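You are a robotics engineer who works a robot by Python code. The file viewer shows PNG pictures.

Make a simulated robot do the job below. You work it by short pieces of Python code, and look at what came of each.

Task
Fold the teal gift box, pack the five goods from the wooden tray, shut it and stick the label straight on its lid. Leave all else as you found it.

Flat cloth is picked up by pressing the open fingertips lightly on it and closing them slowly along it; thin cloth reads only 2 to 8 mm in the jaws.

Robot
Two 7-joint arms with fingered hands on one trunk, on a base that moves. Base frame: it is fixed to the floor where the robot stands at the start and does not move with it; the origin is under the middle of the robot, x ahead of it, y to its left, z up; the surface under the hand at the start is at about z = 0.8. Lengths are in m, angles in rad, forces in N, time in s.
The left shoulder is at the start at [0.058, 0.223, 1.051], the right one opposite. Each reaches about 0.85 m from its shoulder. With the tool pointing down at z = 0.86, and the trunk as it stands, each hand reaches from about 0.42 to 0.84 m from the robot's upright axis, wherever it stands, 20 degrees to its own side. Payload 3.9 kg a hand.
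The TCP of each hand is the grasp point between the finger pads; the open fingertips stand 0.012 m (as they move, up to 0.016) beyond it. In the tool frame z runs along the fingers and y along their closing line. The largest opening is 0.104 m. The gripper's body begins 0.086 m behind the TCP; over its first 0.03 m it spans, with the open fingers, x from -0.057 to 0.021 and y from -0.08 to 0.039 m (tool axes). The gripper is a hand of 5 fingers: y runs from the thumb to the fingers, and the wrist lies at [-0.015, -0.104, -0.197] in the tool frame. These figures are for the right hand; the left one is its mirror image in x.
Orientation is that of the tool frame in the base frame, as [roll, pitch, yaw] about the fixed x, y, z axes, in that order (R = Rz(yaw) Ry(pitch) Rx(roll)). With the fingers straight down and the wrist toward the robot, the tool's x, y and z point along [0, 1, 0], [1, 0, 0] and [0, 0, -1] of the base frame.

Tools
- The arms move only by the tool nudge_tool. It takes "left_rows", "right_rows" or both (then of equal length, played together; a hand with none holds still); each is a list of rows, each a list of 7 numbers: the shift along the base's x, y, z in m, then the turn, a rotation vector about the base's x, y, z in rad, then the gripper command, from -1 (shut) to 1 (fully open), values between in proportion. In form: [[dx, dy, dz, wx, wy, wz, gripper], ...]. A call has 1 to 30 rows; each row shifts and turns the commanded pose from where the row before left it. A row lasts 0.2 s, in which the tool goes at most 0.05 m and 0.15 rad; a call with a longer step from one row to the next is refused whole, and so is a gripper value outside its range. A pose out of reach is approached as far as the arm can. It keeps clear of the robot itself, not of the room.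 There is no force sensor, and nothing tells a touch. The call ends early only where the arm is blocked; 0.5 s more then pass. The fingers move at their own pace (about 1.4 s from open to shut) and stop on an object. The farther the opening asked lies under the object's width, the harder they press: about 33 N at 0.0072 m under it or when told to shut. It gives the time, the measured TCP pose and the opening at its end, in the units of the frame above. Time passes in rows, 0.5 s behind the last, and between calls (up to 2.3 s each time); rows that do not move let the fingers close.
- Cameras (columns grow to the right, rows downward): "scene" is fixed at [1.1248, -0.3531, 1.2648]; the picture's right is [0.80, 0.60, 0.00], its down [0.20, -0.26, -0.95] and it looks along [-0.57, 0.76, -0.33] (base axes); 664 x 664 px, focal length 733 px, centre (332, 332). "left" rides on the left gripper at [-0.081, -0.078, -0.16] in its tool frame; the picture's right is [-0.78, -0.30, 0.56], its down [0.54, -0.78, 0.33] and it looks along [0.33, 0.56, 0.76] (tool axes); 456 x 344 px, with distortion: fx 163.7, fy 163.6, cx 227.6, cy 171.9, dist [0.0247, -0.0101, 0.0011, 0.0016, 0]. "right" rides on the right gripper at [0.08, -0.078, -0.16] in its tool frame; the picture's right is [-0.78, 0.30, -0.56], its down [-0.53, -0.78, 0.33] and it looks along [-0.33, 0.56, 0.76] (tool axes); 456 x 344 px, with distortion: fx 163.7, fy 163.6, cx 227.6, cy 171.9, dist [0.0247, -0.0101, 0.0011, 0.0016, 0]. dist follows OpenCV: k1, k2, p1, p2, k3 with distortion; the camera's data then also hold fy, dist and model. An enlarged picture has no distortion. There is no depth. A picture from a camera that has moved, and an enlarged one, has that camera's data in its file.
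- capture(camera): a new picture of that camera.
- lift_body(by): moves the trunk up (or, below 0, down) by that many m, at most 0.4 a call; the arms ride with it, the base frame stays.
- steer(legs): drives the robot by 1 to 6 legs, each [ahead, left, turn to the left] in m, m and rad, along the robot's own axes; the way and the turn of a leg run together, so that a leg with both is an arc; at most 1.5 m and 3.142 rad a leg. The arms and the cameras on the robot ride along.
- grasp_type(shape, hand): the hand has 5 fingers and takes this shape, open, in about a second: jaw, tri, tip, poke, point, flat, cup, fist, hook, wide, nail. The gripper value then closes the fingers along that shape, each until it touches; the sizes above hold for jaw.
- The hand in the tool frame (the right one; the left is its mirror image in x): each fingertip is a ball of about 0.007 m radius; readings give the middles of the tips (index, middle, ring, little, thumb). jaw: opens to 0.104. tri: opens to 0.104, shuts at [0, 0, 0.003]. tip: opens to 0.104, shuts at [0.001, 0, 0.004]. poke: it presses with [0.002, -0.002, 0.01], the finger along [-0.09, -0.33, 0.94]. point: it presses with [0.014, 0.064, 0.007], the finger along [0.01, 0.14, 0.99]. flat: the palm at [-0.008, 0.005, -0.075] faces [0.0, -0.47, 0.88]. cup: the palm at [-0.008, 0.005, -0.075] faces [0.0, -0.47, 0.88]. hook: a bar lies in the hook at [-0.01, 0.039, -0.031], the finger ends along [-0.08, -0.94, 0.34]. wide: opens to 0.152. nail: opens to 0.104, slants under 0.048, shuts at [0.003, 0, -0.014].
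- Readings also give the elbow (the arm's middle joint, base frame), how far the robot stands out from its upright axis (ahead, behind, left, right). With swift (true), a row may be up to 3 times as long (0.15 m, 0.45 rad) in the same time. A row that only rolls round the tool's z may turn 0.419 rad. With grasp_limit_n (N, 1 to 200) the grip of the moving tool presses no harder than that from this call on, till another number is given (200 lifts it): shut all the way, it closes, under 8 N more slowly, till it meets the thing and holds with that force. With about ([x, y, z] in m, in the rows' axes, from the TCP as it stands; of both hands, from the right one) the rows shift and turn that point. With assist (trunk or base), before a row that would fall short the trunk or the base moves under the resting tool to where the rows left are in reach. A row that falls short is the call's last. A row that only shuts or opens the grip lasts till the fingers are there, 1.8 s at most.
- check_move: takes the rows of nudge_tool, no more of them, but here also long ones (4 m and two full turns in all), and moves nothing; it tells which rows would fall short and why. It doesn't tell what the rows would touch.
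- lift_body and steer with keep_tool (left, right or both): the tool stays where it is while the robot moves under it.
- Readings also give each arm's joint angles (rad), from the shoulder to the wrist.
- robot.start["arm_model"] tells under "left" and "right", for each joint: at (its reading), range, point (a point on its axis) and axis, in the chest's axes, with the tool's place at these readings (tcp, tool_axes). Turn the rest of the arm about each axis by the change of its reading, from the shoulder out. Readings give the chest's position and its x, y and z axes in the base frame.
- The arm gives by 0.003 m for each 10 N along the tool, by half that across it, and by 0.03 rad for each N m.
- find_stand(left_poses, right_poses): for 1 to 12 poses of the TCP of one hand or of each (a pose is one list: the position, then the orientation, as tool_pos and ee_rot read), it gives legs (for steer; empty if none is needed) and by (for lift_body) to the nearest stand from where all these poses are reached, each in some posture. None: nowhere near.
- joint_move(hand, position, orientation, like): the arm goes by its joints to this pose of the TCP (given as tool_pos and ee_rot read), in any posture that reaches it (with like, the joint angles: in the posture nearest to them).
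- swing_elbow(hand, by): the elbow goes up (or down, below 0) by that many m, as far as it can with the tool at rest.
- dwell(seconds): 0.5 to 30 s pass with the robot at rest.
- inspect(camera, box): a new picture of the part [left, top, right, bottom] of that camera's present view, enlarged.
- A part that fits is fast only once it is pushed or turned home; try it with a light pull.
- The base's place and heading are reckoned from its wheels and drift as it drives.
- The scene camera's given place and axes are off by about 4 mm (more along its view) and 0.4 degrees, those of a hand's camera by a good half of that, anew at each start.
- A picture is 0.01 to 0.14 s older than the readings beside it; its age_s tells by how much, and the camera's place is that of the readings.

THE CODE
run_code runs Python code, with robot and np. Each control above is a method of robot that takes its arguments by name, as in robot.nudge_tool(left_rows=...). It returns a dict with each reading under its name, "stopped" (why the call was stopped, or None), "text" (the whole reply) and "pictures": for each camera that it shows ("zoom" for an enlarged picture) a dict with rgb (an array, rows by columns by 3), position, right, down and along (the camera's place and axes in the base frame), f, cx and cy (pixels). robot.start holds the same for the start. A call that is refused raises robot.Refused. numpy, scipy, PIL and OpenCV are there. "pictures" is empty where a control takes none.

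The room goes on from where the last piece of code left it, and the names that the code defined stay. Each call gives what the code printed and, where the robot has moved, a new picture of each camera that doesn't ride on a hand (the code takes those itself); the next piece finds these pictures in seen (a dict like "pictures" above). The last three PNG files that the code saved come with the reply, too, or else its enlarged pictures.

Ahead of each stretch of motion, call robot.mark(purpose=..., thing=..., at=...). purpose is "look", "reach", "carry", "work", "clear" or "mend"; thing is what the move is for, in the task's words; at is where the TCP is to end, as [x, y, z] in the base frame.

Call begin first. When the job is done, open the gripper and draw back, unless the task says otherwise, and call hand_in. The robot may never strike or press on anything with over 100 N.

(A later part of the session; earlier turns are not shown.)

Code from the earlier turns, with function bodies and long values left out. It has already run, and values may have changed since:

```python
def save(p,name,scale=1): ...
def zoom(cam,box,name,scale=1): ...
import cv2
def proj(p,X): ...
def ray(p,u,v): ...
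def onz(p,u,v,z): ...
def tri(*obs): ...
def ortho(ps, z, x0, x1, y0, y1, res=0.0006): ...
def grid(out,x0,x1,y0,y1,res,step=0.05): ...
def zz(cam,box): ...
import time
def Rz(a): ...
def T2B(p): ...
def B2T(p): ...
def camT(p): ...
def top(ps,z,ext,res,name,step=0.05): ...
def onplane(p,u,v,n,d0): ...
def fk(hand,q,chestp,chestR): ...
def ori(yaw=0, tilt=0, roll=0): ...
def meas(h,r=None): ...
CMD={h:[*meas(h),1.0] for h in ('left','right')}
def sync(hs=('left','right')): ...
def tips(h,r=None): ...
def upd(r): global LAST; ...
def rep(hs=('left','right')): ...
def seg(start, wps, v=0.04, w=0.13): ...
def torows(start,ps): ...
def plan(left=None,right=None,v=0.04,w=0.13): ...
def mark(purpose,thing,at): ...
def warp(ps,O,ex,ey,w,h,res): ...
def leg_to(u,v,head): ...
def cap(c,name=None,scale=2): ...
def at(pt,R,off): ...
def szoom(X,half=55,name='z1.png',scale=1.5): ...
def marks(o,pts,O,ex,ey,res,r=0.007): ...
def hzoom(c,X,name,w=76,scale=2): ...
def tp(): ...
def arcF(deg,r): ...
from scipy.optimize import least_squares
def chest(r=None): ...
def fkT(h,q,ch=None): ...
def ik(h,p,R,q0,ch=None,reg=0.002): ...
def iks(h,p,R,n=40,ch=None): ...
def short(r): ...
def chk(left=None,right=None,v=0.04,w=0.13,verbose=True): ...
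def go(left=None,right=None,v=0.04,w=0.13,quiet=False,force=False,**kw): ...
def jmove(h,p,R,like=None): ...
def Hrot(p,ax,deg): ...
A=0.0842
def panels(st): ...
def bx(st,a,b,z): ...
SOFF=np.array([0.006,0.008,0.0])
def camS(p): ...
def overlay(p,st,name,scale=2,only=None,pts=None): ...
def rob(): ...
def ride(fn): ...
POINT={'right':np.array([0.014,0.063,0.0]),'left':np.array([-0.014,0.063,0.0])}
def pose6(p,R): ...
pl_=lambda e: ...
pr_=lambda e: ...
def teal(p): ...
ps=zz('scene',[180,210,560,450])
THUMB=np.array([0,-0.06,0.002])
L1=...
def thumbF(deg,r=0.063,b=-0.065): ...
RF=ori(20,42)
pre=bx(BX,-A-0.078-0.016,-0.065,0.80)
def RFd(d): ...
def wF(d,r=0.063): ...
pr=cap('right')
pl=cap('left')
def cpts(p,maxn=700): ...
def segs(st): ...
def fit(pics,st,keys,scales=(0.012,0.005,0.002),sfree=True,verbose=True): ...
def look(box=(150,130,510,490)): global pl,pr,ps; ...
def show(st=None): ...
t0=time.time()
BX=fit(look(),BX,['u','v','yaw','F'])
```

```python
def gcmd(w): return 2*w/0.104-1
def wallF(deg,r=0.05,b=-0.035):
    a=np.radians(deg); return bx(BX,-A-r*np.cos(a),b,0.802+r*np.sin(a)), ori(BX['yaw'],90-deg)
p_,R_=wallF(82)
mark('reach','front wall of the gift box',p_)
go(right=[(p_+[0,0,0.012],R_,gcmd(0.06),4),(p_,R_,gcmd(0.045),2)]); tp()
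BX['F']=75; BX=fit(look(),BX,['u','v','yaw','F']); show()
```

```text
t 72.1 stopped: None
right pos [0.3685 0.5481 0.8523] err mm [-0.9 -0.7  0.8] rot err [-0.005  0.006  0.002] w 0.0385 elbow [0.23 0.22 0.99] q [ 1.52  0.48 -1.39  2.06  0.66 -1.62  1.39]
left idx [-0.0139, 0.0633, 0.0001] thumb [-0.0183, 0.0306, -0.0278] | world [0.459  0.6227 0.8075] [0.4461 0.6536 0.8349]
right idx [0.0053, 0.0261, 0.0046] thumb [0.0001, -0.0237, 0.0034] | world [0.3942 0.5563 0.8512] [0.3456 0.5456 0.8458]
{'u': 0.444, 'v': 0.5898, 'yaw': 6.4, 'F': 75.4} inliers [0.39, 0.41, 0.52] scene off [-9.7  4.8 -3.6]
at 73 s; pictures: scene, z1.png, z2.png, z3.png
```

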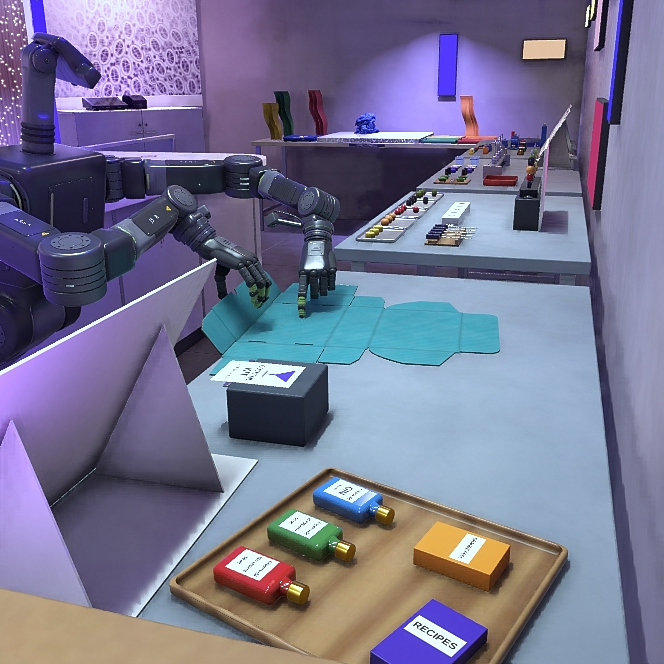

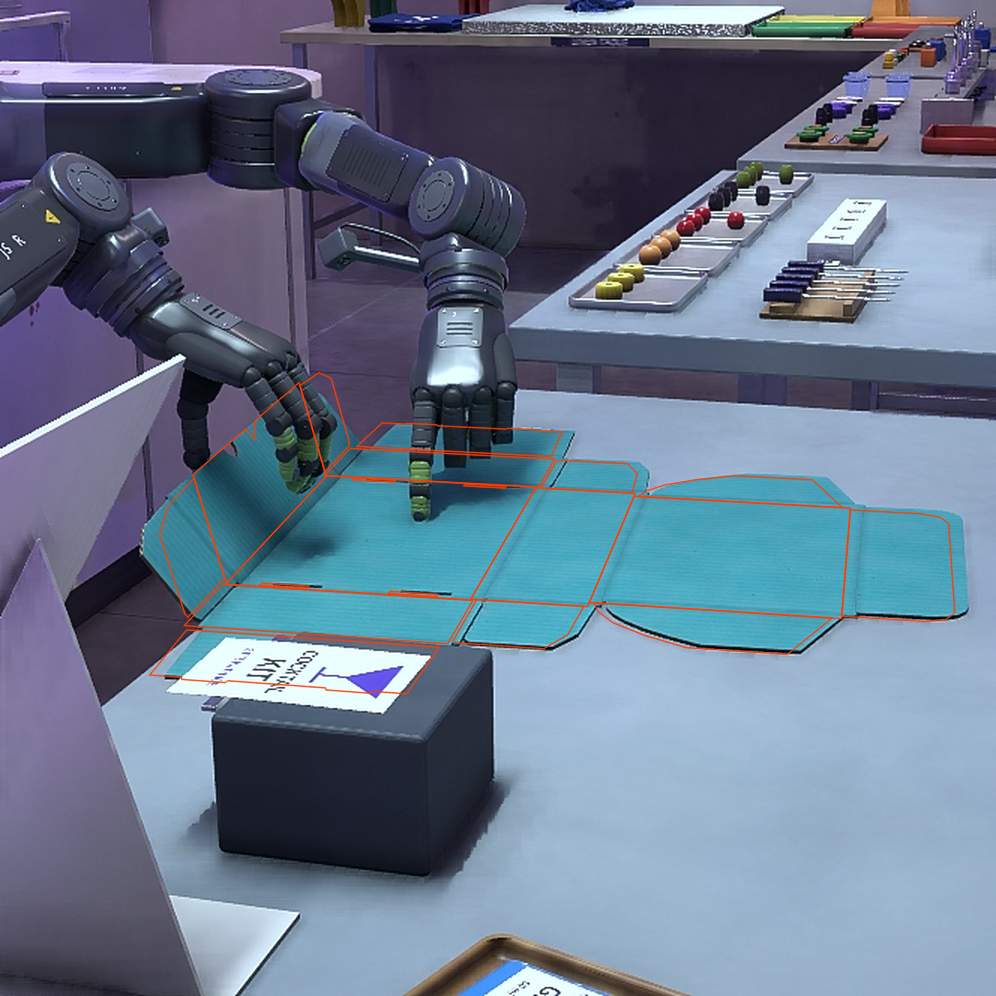

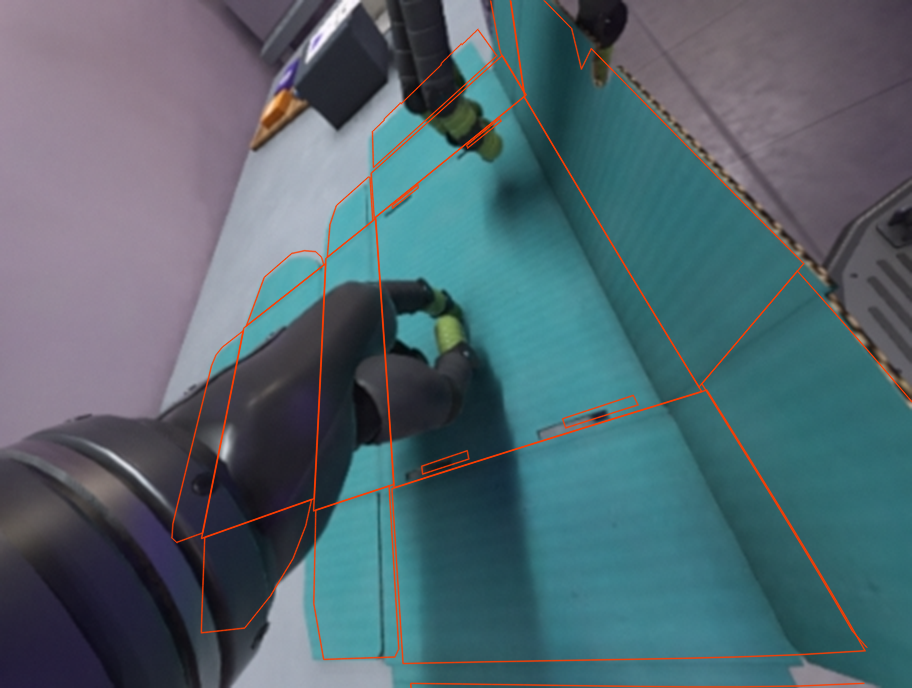

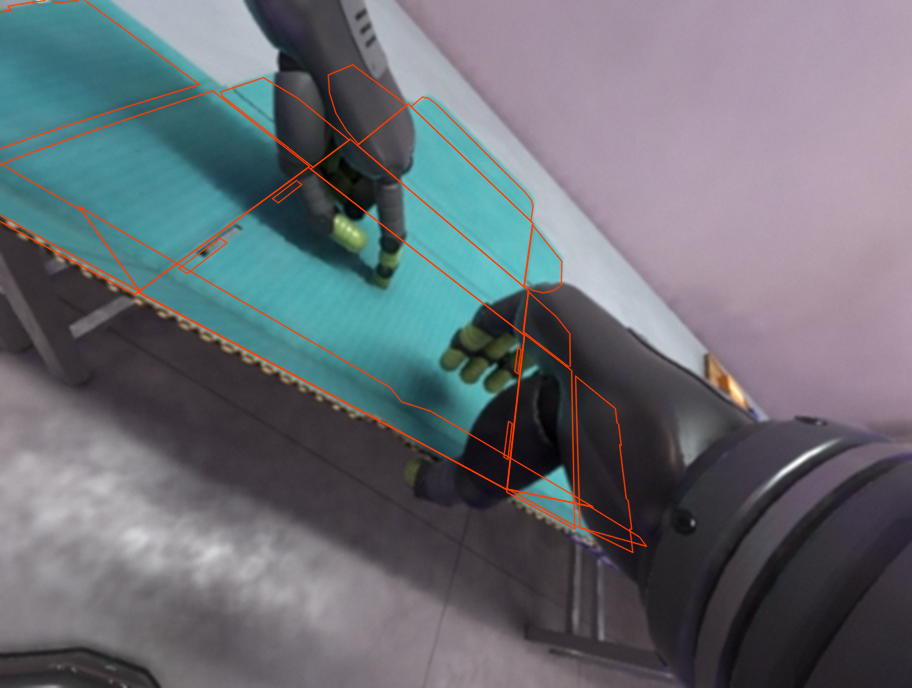

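```python
SOFF=SOFF-np.array([0.002,0.001,-0.0005])
BX=dict(u=0.4562,v=0.5935,yaw=6.2,F=58)
BX=fit([pl,pr,ps],BX,['F'],sfree=False); BX=fit([pl,pr,ps],BX,['u','v','yaw','F'],scales=(0.002,),sfree=False); show()
a=hzoom('right',tips('right')[4]+[0,0,0.015],'z3.png',100)
```

```text
{'F': 56.2} inliers [0.3, 0.52, 0.57] scene off [ 0.1 -0.  -0.1]
{'u': 0.4559, 'v': 0.5934, 'yaw': 6.0, 'F': 56.3} inliers [0.29, 0.53, 0.56] scene off [ 0.1 -0.  -0.1]
at 73 s; pictures: z1.png, z2.png, z3.png
```

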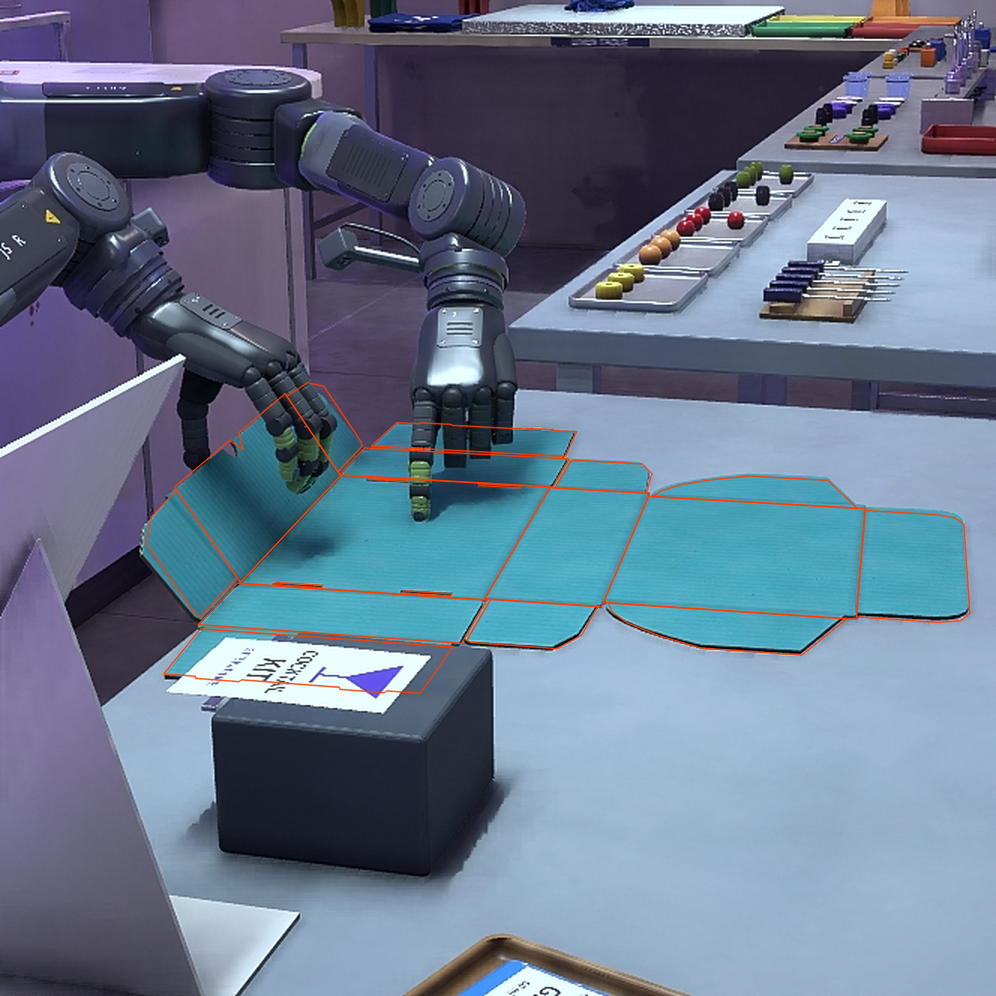

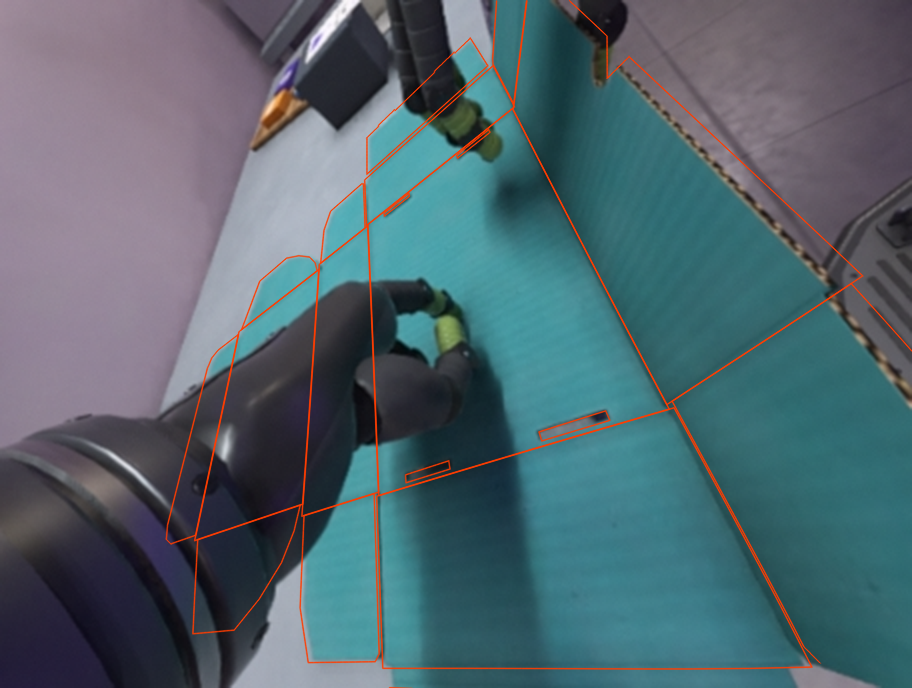

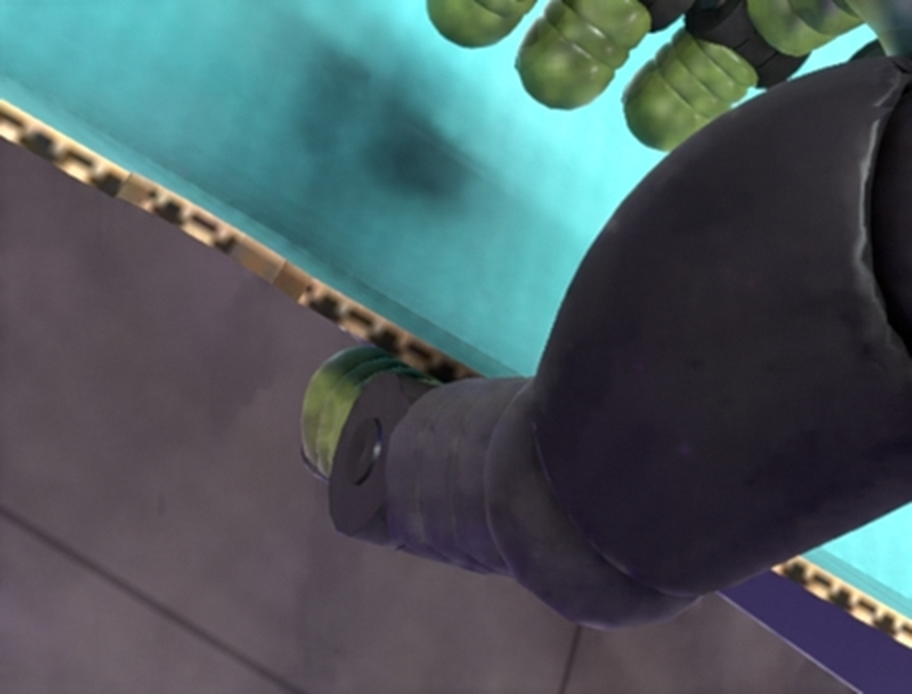

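```python
def scan(pics,st,key,vals,c=0.002):
    res=[]
    for p in pics:
        q=camS(p); uv=cpts(p); D=np.array([ray(q,a,b)[1] for a,b in uv]); o=np.array(q['position']); row=[]
        for v_ in vals:
            S=segs({**st,key:v_}); P0=S[:,0]-o; E=S[:,1]-S[:,0]
            de=D@E.T; dp=D@P0.T; ee=(E*E).sum(1); pe=(P0*E).sum(1); pp=(P0*P0).sum(1)
            t=np.clip((dp*de-pe)/np.maximum(ee-de*de,1e-12),0,1); d2=pp+2*t*pe+t*t*ee-(dp+t*de)**2; d2[dp+t*de<0.02]=1
            row.append(np.exp(-np.maximum(d2.min(1),0)/c**2/2).sum())
        res.append(np.array(row)-np.median(row))
    res=np.array(res); print(key,[(float(vals[r.argmax()]),int(r.max())) for r in res],'all',vals[res.sum(0).argmax()]); return float(vals[res.sum(0).argmax()])
scan([pl,pr,ps],BX,'F',np.arange(30,100,1.))
s=szoom(bx(BX,-0.09,-0.15,0.84),name='z1.png'); overlay(s,{**BX,'F':62},'z1.png',1.5)
```

```text
F [(63.0, 110), (56.0, 243), (49.0, 22)] all 56.0
at 73 s; pictures: z1.png
```

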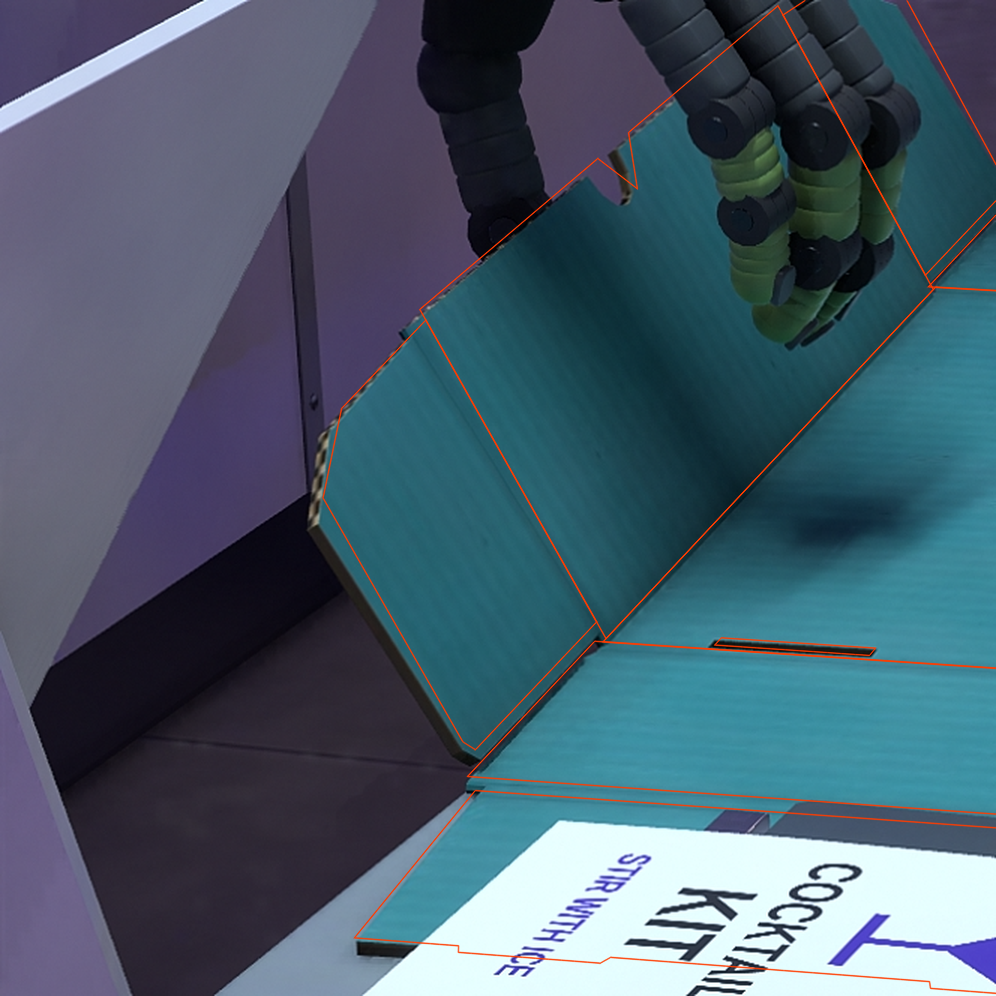

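```python
BX.update(F=60)
TH45=np.array([0,-0.026,0.003])
def wF2(deg,r=0.06,b=-0.04,tilt=25,op=0.07):
    a=np.radians(deg); n=np.array([-np.sin(a),-np.cos(a)])*0.0105
    R_=ori(BX['yaw']+4,tilt); return (at(bx(BX,-A-r*np.cos(a)+n[0],b,0.802+r*np.sin(a)+n[1]),R_,[0,-(op/2+0.005),0.003]),R_,gcmd(op),1)
W=[wF2(70,0.056,tilt=13,op=0.05),wF2(80,0.06,tilt=19,op=0.06)]+[wF2(d) for d in (90,100,110,119,128,135)]
mark('work','front wall of the gift box',W[-1][0])
go(left=[(CMD['left'][0]+[0,0,-0.0015],None,None,1)],right=W); tp()
BX['F']=133; look(); BX=fit([pl,pr,ps],BX,['u','v','yaw'],scales=(0.006,0.002),sfree=False); BX['F']=scan([pl,pr,ps],BX,'F',np.arange(100,150,1.)); show()
```

```text
t 75.5 stopped: None
left pos [0.4569 0.6884 0.8067] err mm [ 1.2 -3.5  5.2] rot err [-0.017 -0.006  0.005] w 0.0963 elbow [0.19 0.96 1.04] q [ 1.72  0.59 -1.69  1.27  2.07 -0.94 -0.84]
right pos [0.4449 0.5553 0.8725] err mm [-0.8  0.7  1. ] rot err [-0.005  0.004  0.004] w 0.069 elbow [0.22 0.21 0.99] q [ 1.52  0.5  -1.46  1.96  0.35 -1.36  1.36]
left idx [-0.0124, 0.0623, -0.0008] thumb [-0.0183, 0.0306, -0.0278] | world [0.4614 0.6251 0.8086] [0.4472 0.6546 0.835 ]
right idx [0.0054, 0.0421, 0.0047] thumb [-0.0009, -0.0439, 0.0025] | world [0.4835 0.5679 0.8858] [0.4068 0.5475 0.8519]
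{'u': 0.4638, 'v': 0.5937, 'yaw': 9.0} inliers [0.45, 0.59, 0.57] scene off [-0.  -0.  -0.1]
F [(120.0, 185), (120.0, 27), (148.0, 32)] all 121.0
at 75 s; pictures: scene, z1.png, z2.png, z3.png
```

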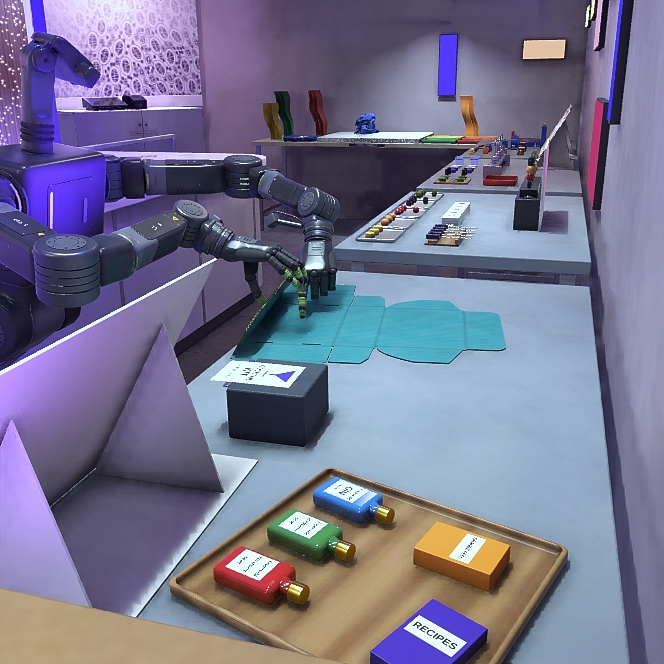

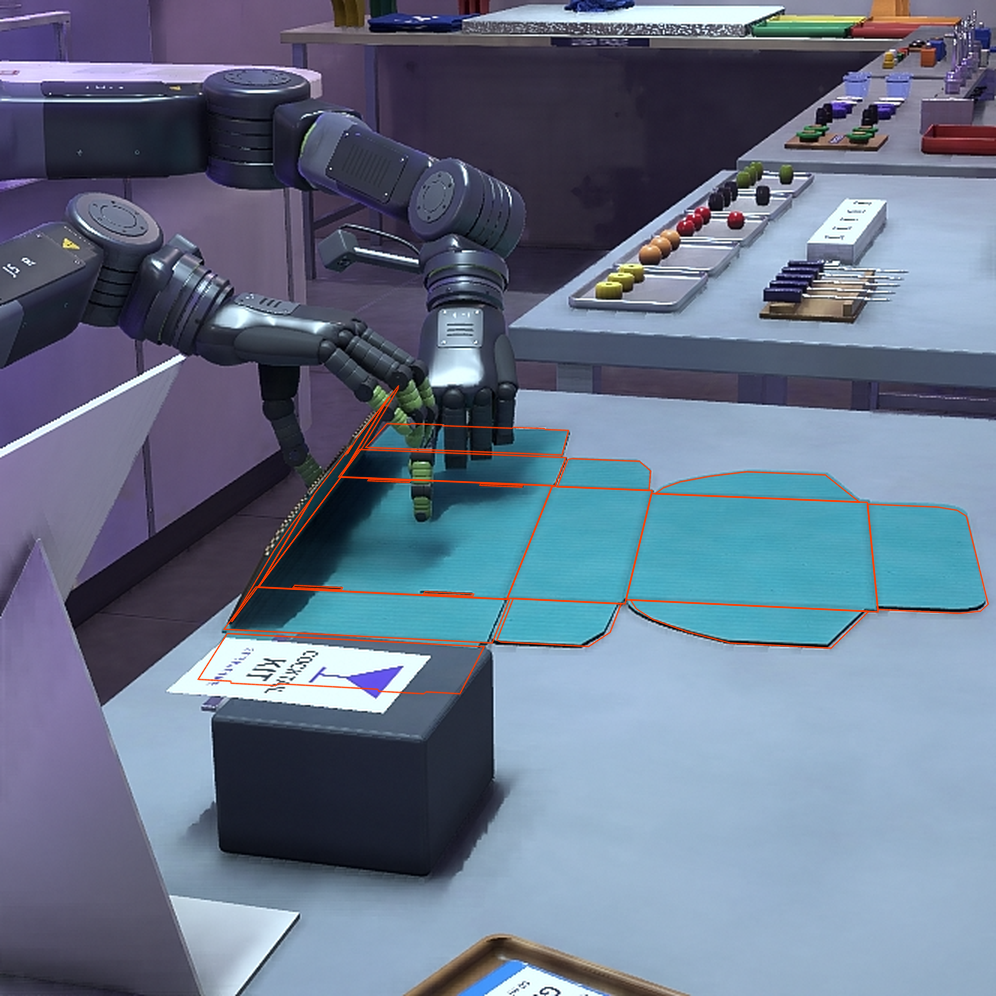

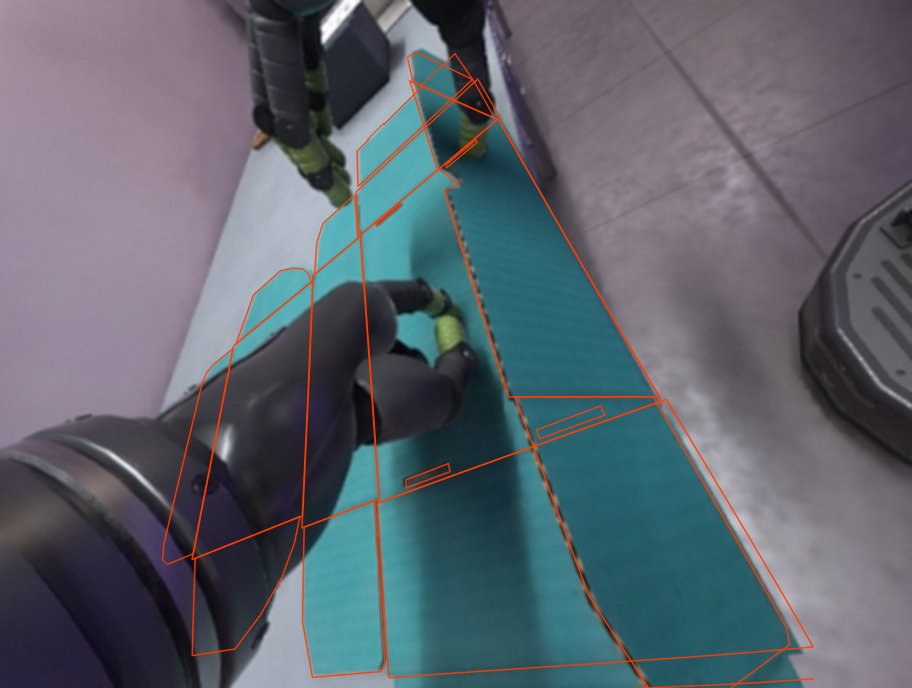

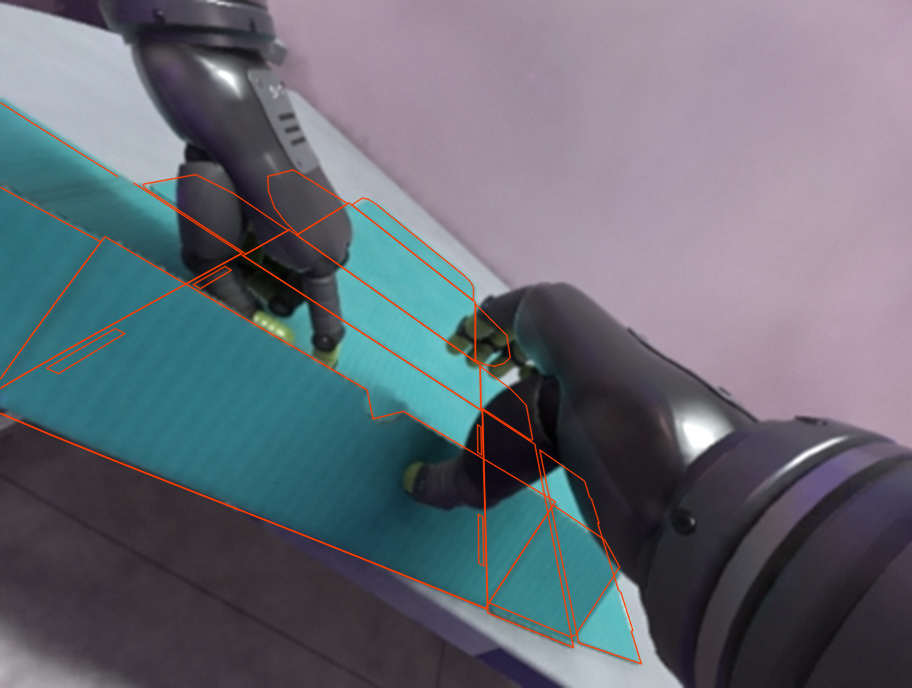

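```python
W=[wF2(126,0.058),wF2(133,0.058),wF2(133,0.058)]
go(right=W,quiet=True)
pl=cap('left'); print('max'); scan([pl],BX,'F',np.arange(100,150,1.))
p_,R_=wallF(86,r=0.052)
go(right=[wF2(120,0.06),wF2(100,0.06,tilt=18),(p_+[0,0,0.004],R_,gcmd(0.065),3)]); tp()
BX['F']=85; look(); BX['F']=scan([pl,pr,ps],BX,'F',np.arange(50,120,1.)); BX=fit([pl,pr,ps],BX,['u','v','yaw','F'],scales=(0.003,0.002),sfree=False); show()
```

```text
max
F [(127.0, 164)] all 127.0
t 78.3 stopped: None
right pos [0.382  0.5442 0.8564] err mm [-0.5 -1.3 -1.5] rot err [-0.     0.002 -0.003] w 0.0646 elbow [0.23 0.21 1.  ] q [ 1.57  0.5  -1.39  1.99  0.78 -1.54  1.3 ]
left idx [-0.0142, 0.0629, 0.0007] thumb [-0.0183, 0.0306, -0.0278] | world [0.4602 0.6238 0.8075] [0.4476 0.6543 0.8354]
right idx [0.0059, 0.0401, 0.0044] thumb [-0.0001, -0.0399, 0.003] | world [0.4209 0.5562 0.8547] [0.3428 0.538  0.8507]
F [(66.0, 108), (117.0, 38), (64.0, 32)] all 66.0
{'u': 0.4625, 'v': 0.5939, 'yaw': 8.4, 'F': 66.8} inliers [0.5, 0.49, 0.59] scene off [-0.  -0.1 -0.2]
at 78 s; pictures: scene, z1.png, z2.png, z3.png
```

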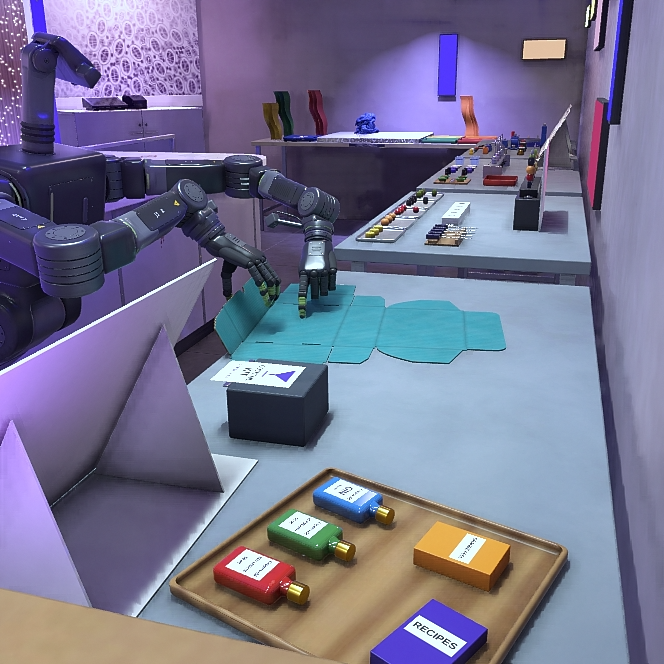

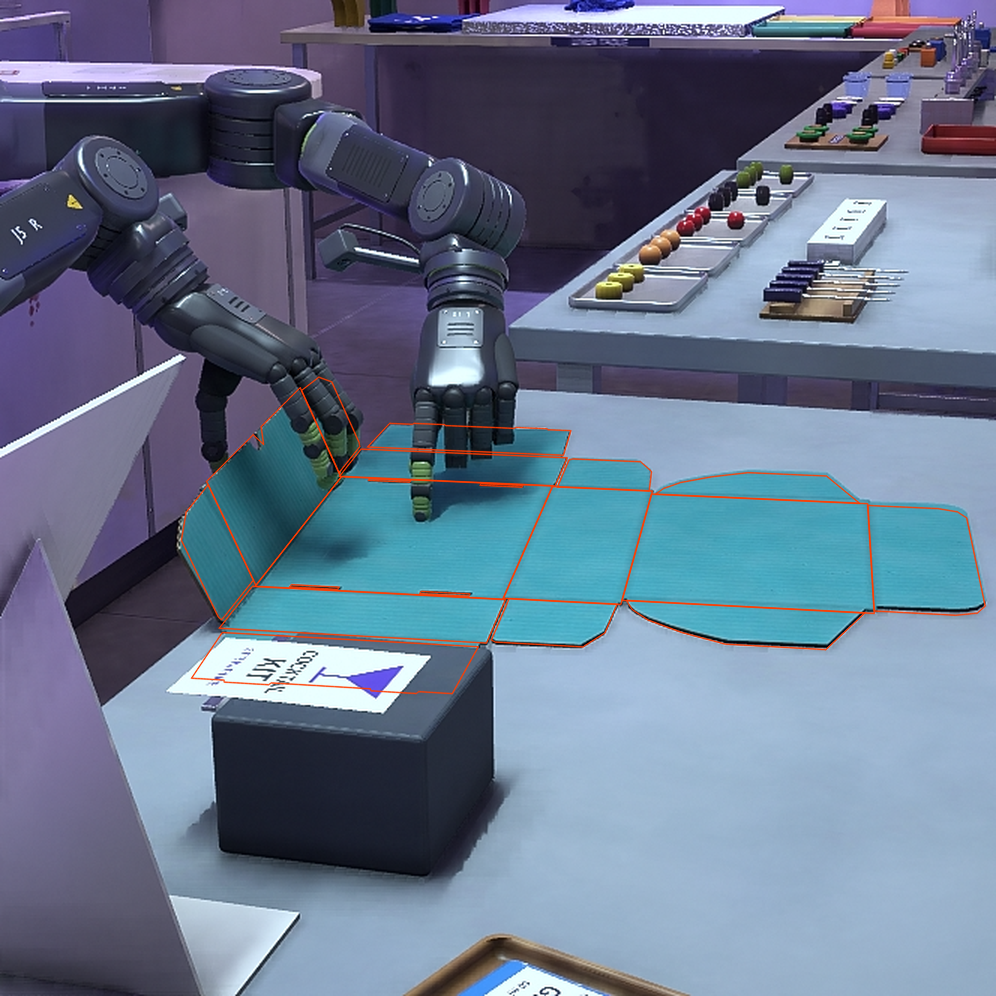

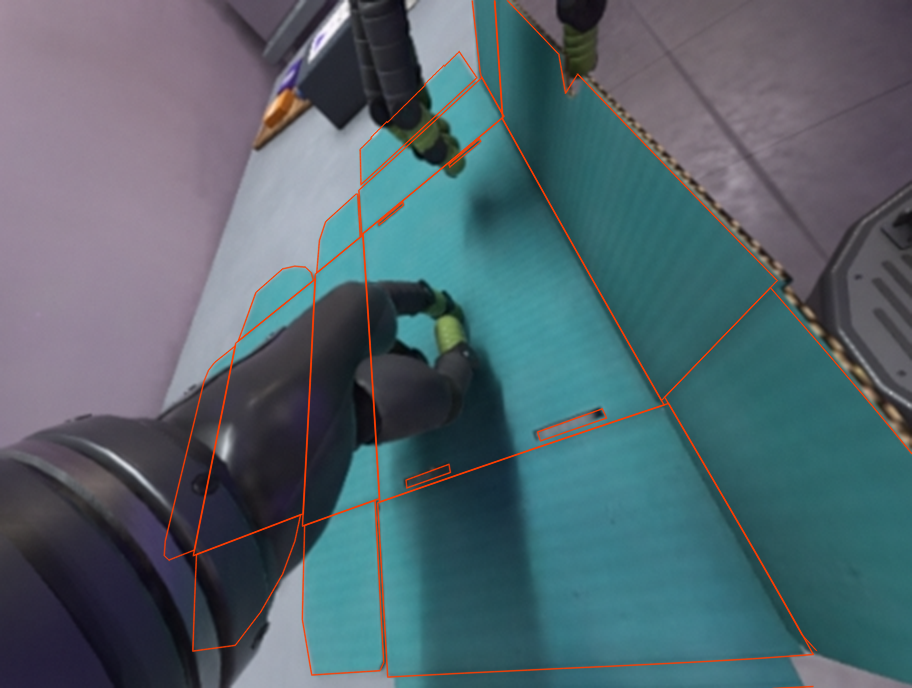

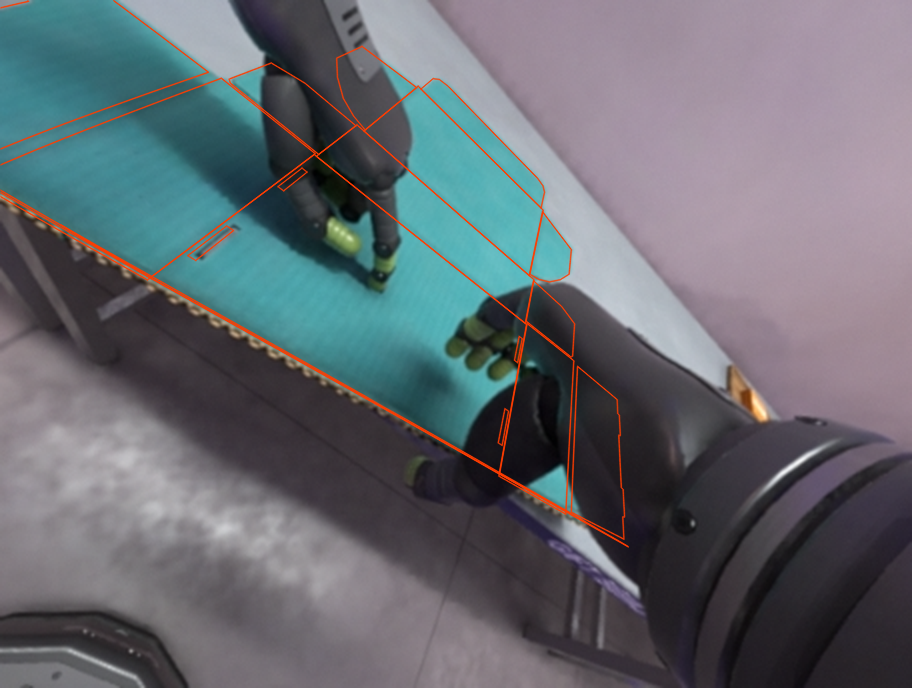

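```python
t=tips('right')[4]+[0,0,0.015]
a=hzoom('left',t,'z1.png',76); b=hzoom('right',t,'z2.png',76); s=szoom(t,name='z3.png')
```

```text
at 78 s; pictures: z1.png, z2.png, z3.png
```

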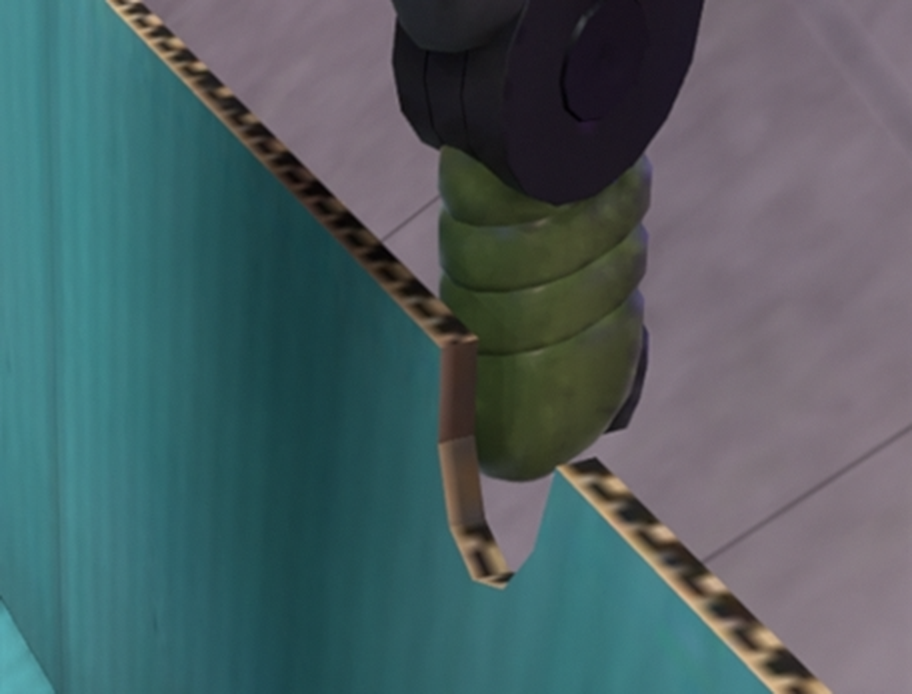

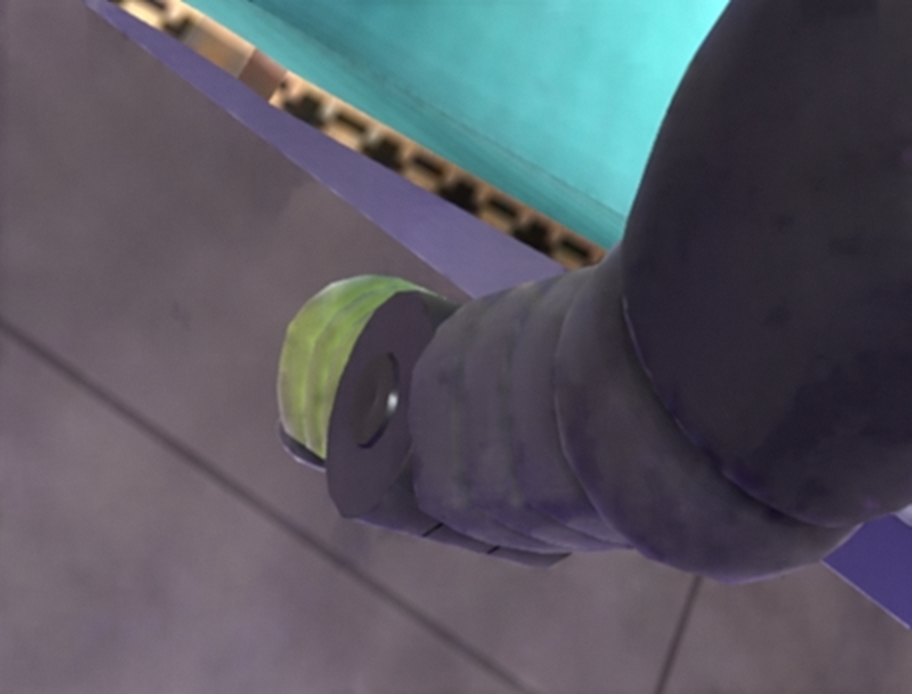

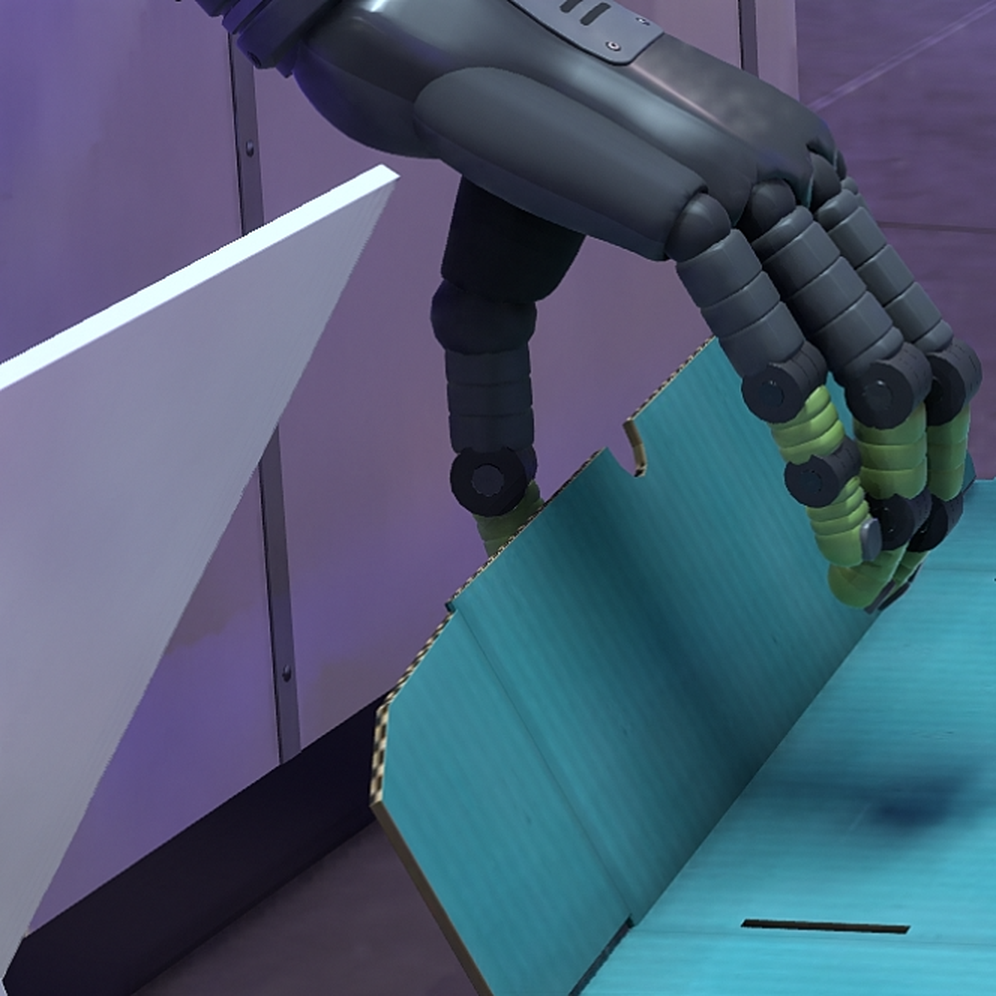

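```python
hold=bx(BX,0.055,0.03,0.8025); RL=ori(-70,0); t0=tips('left')[0]
mark('work','front wall of the gift box',wF2(150,0.058)[0])
go(left=[(CMD['left'][0]+[0.005,0,0.014],None,None,1),(at(hold+[0,0,0.014],RL,POINT['left']),RL,None,2),(at(hold,RL,POINT['left']),RL,None,2)],
   right=[(None,None,None,3),wF2(68,0.056,tilt=12,op=0.066),wF2(76,0.058,tilt=18)]+[wF2(d,0.058) for d in (88,100,112,123,133,142,150)]); tp()
BX['F']=146; look(); BX=fit([pl,pr,ps],BX,['u','v','yaw'],scales=(0.006,0.002),sfree=False); BX['F']=scan([pl,pr],BX,'F',np.arange(120,175,1.)); show()
```

```text
t 81.4 stopped: None
left pos [0.5047 0.6921 0.8069] err mm [ 0.5 -3.5  4.4] rot err [-0.006 -0.008  0.005] w 0.0959 elbow [0.21 0.93 1.04] q [ 1.71  0.47 -1.69  1.02  2.11 -0.98 -0.88]
right pos [0.4615 0.5564 0.8629] err mm [-2.2  0.3  3.2] rot err [-0.002  0.006 -0.001] w 0.0683 elbow [0.22 0.21 0.99] q [ 1.51  0.52 -1.46  1.9   0.36 -1.26  1.33]
left idx [-0.0139, 0.0624, -0.0007] thumb [-0.0183, 0.0306, -0.0278] | world [0.5132 0.6288 0.8081] [0.4979 0.6573 0.8349]
right idx [0.0059, 0.0425, 0.0037] thumb [-0.0002, -0.0429, 0.0033] | world [0.4995 0.5708 0.8772] [0.4248 0.5482 0.842 ]
{'u': 0.4682, 'v': 0.5917, 'yaw': 10.4} inliers [0.43, 0.51, 0.62] scene off [ 0.  -0.  -0.1]
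F [(139.0, 199), (138.0, 17)] all 139.0
at 81 s; pictures: scene, z1.png, z2.png, z3.png
```

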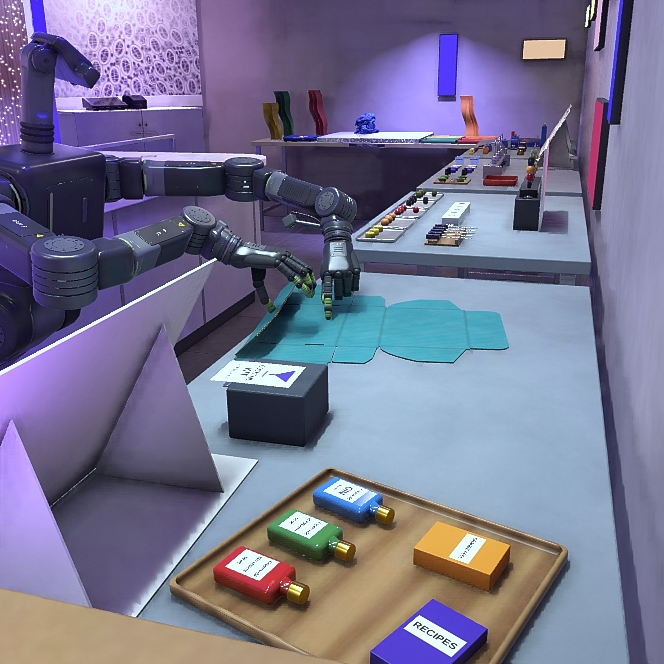

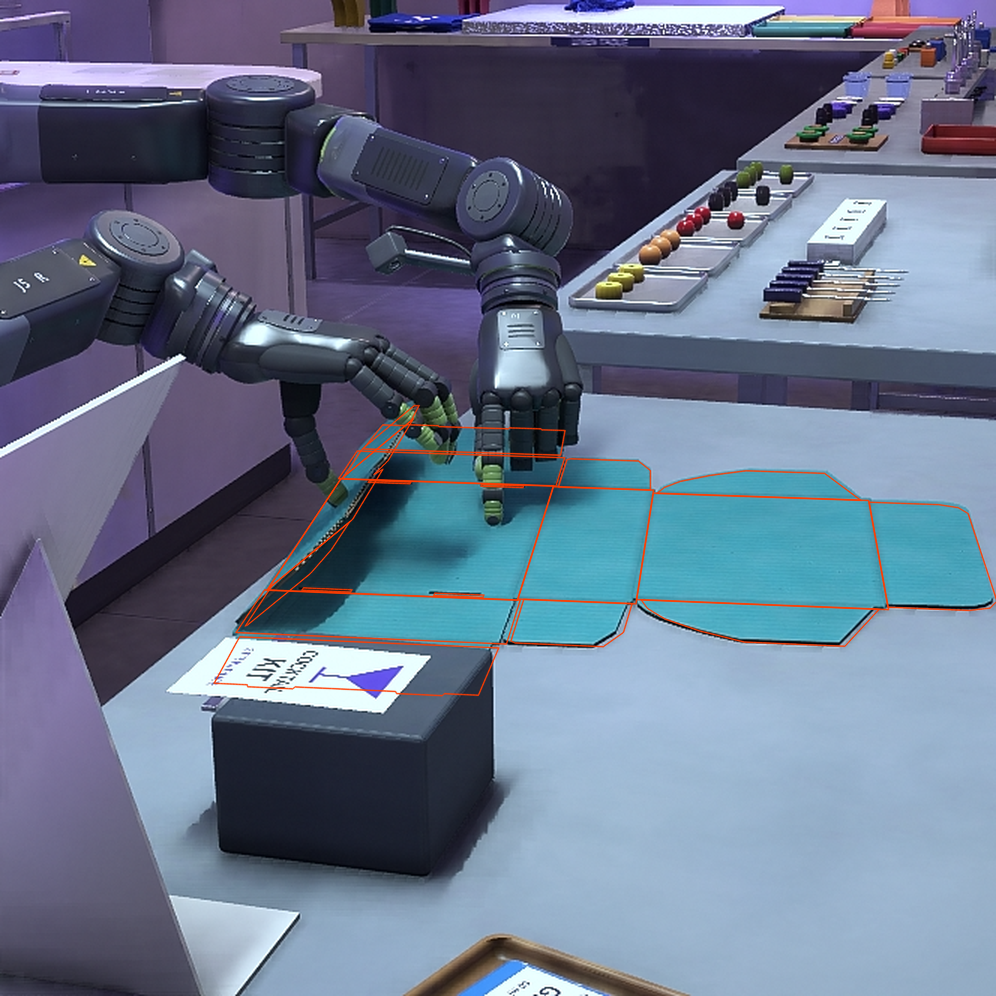

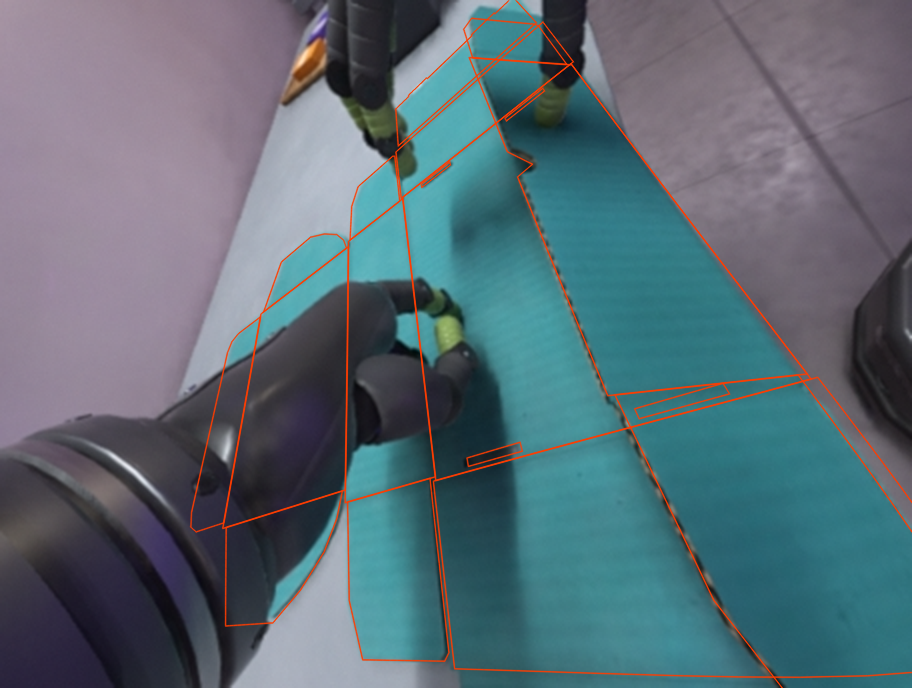

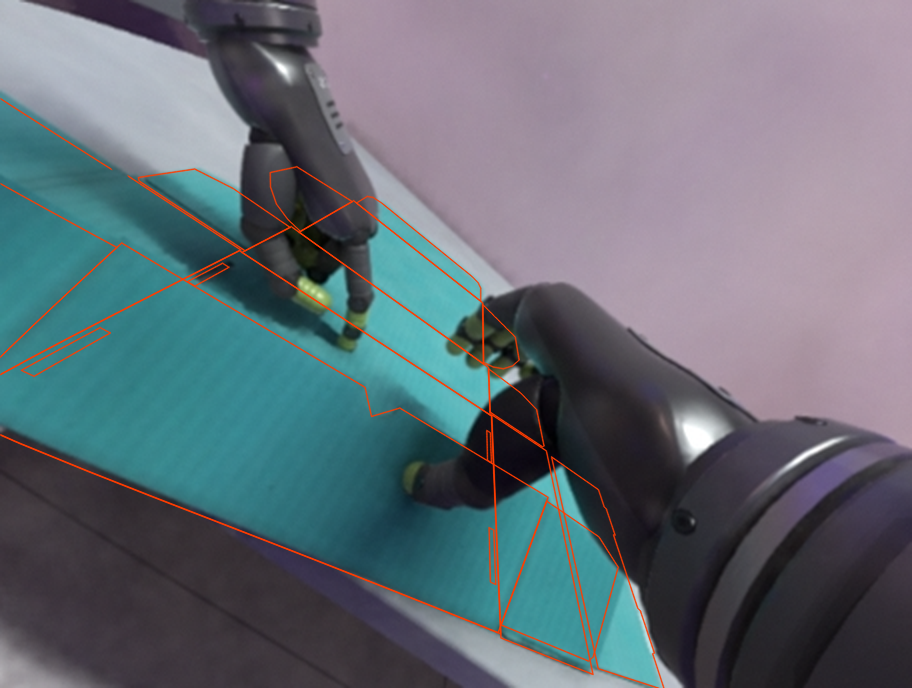

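```python
go(right=[wF2(d,0.06) for d in (147,153,158)]); tp()
pl=cap('left'); BX['F']=scan([pl],BX,'F',np.arange(120,178,1.)); overlay(pl,BX,'z2.png'); s=szoom(bx(BX,-0.05,-0.1,0.83),name='z1.png')
```

```text
t 82.6 stopped: None
right pos [0.4729 0.5565 0.8619] err mm [-4.5  1.3  8.1] rot err [-0.006  0.018 -0.002] w 0.0691 elbow [0.22 0.21 0.99] q [ 1.54  0.52 -1.48  1.84  0.39 -1.18  1.3 ]
left idx [-0.0133, 0.0627, 0.0003] thumb [-0.0183, 0.0306, -0.0278] | world [0.5135 0.6294 0.808 ] [0.4975 0.658  0.8357]
right idx [0.0059, 0.0425, 0.0037] thumb [-0.0004, -0.0446, 0.0024] | world [0.5105 0.5722 0.8757] [0.4344 0.5463 0.8416]
F [(136.0, 68)] all 136.0
at 83 s; pictures: scene, z2.png, z1.png
```

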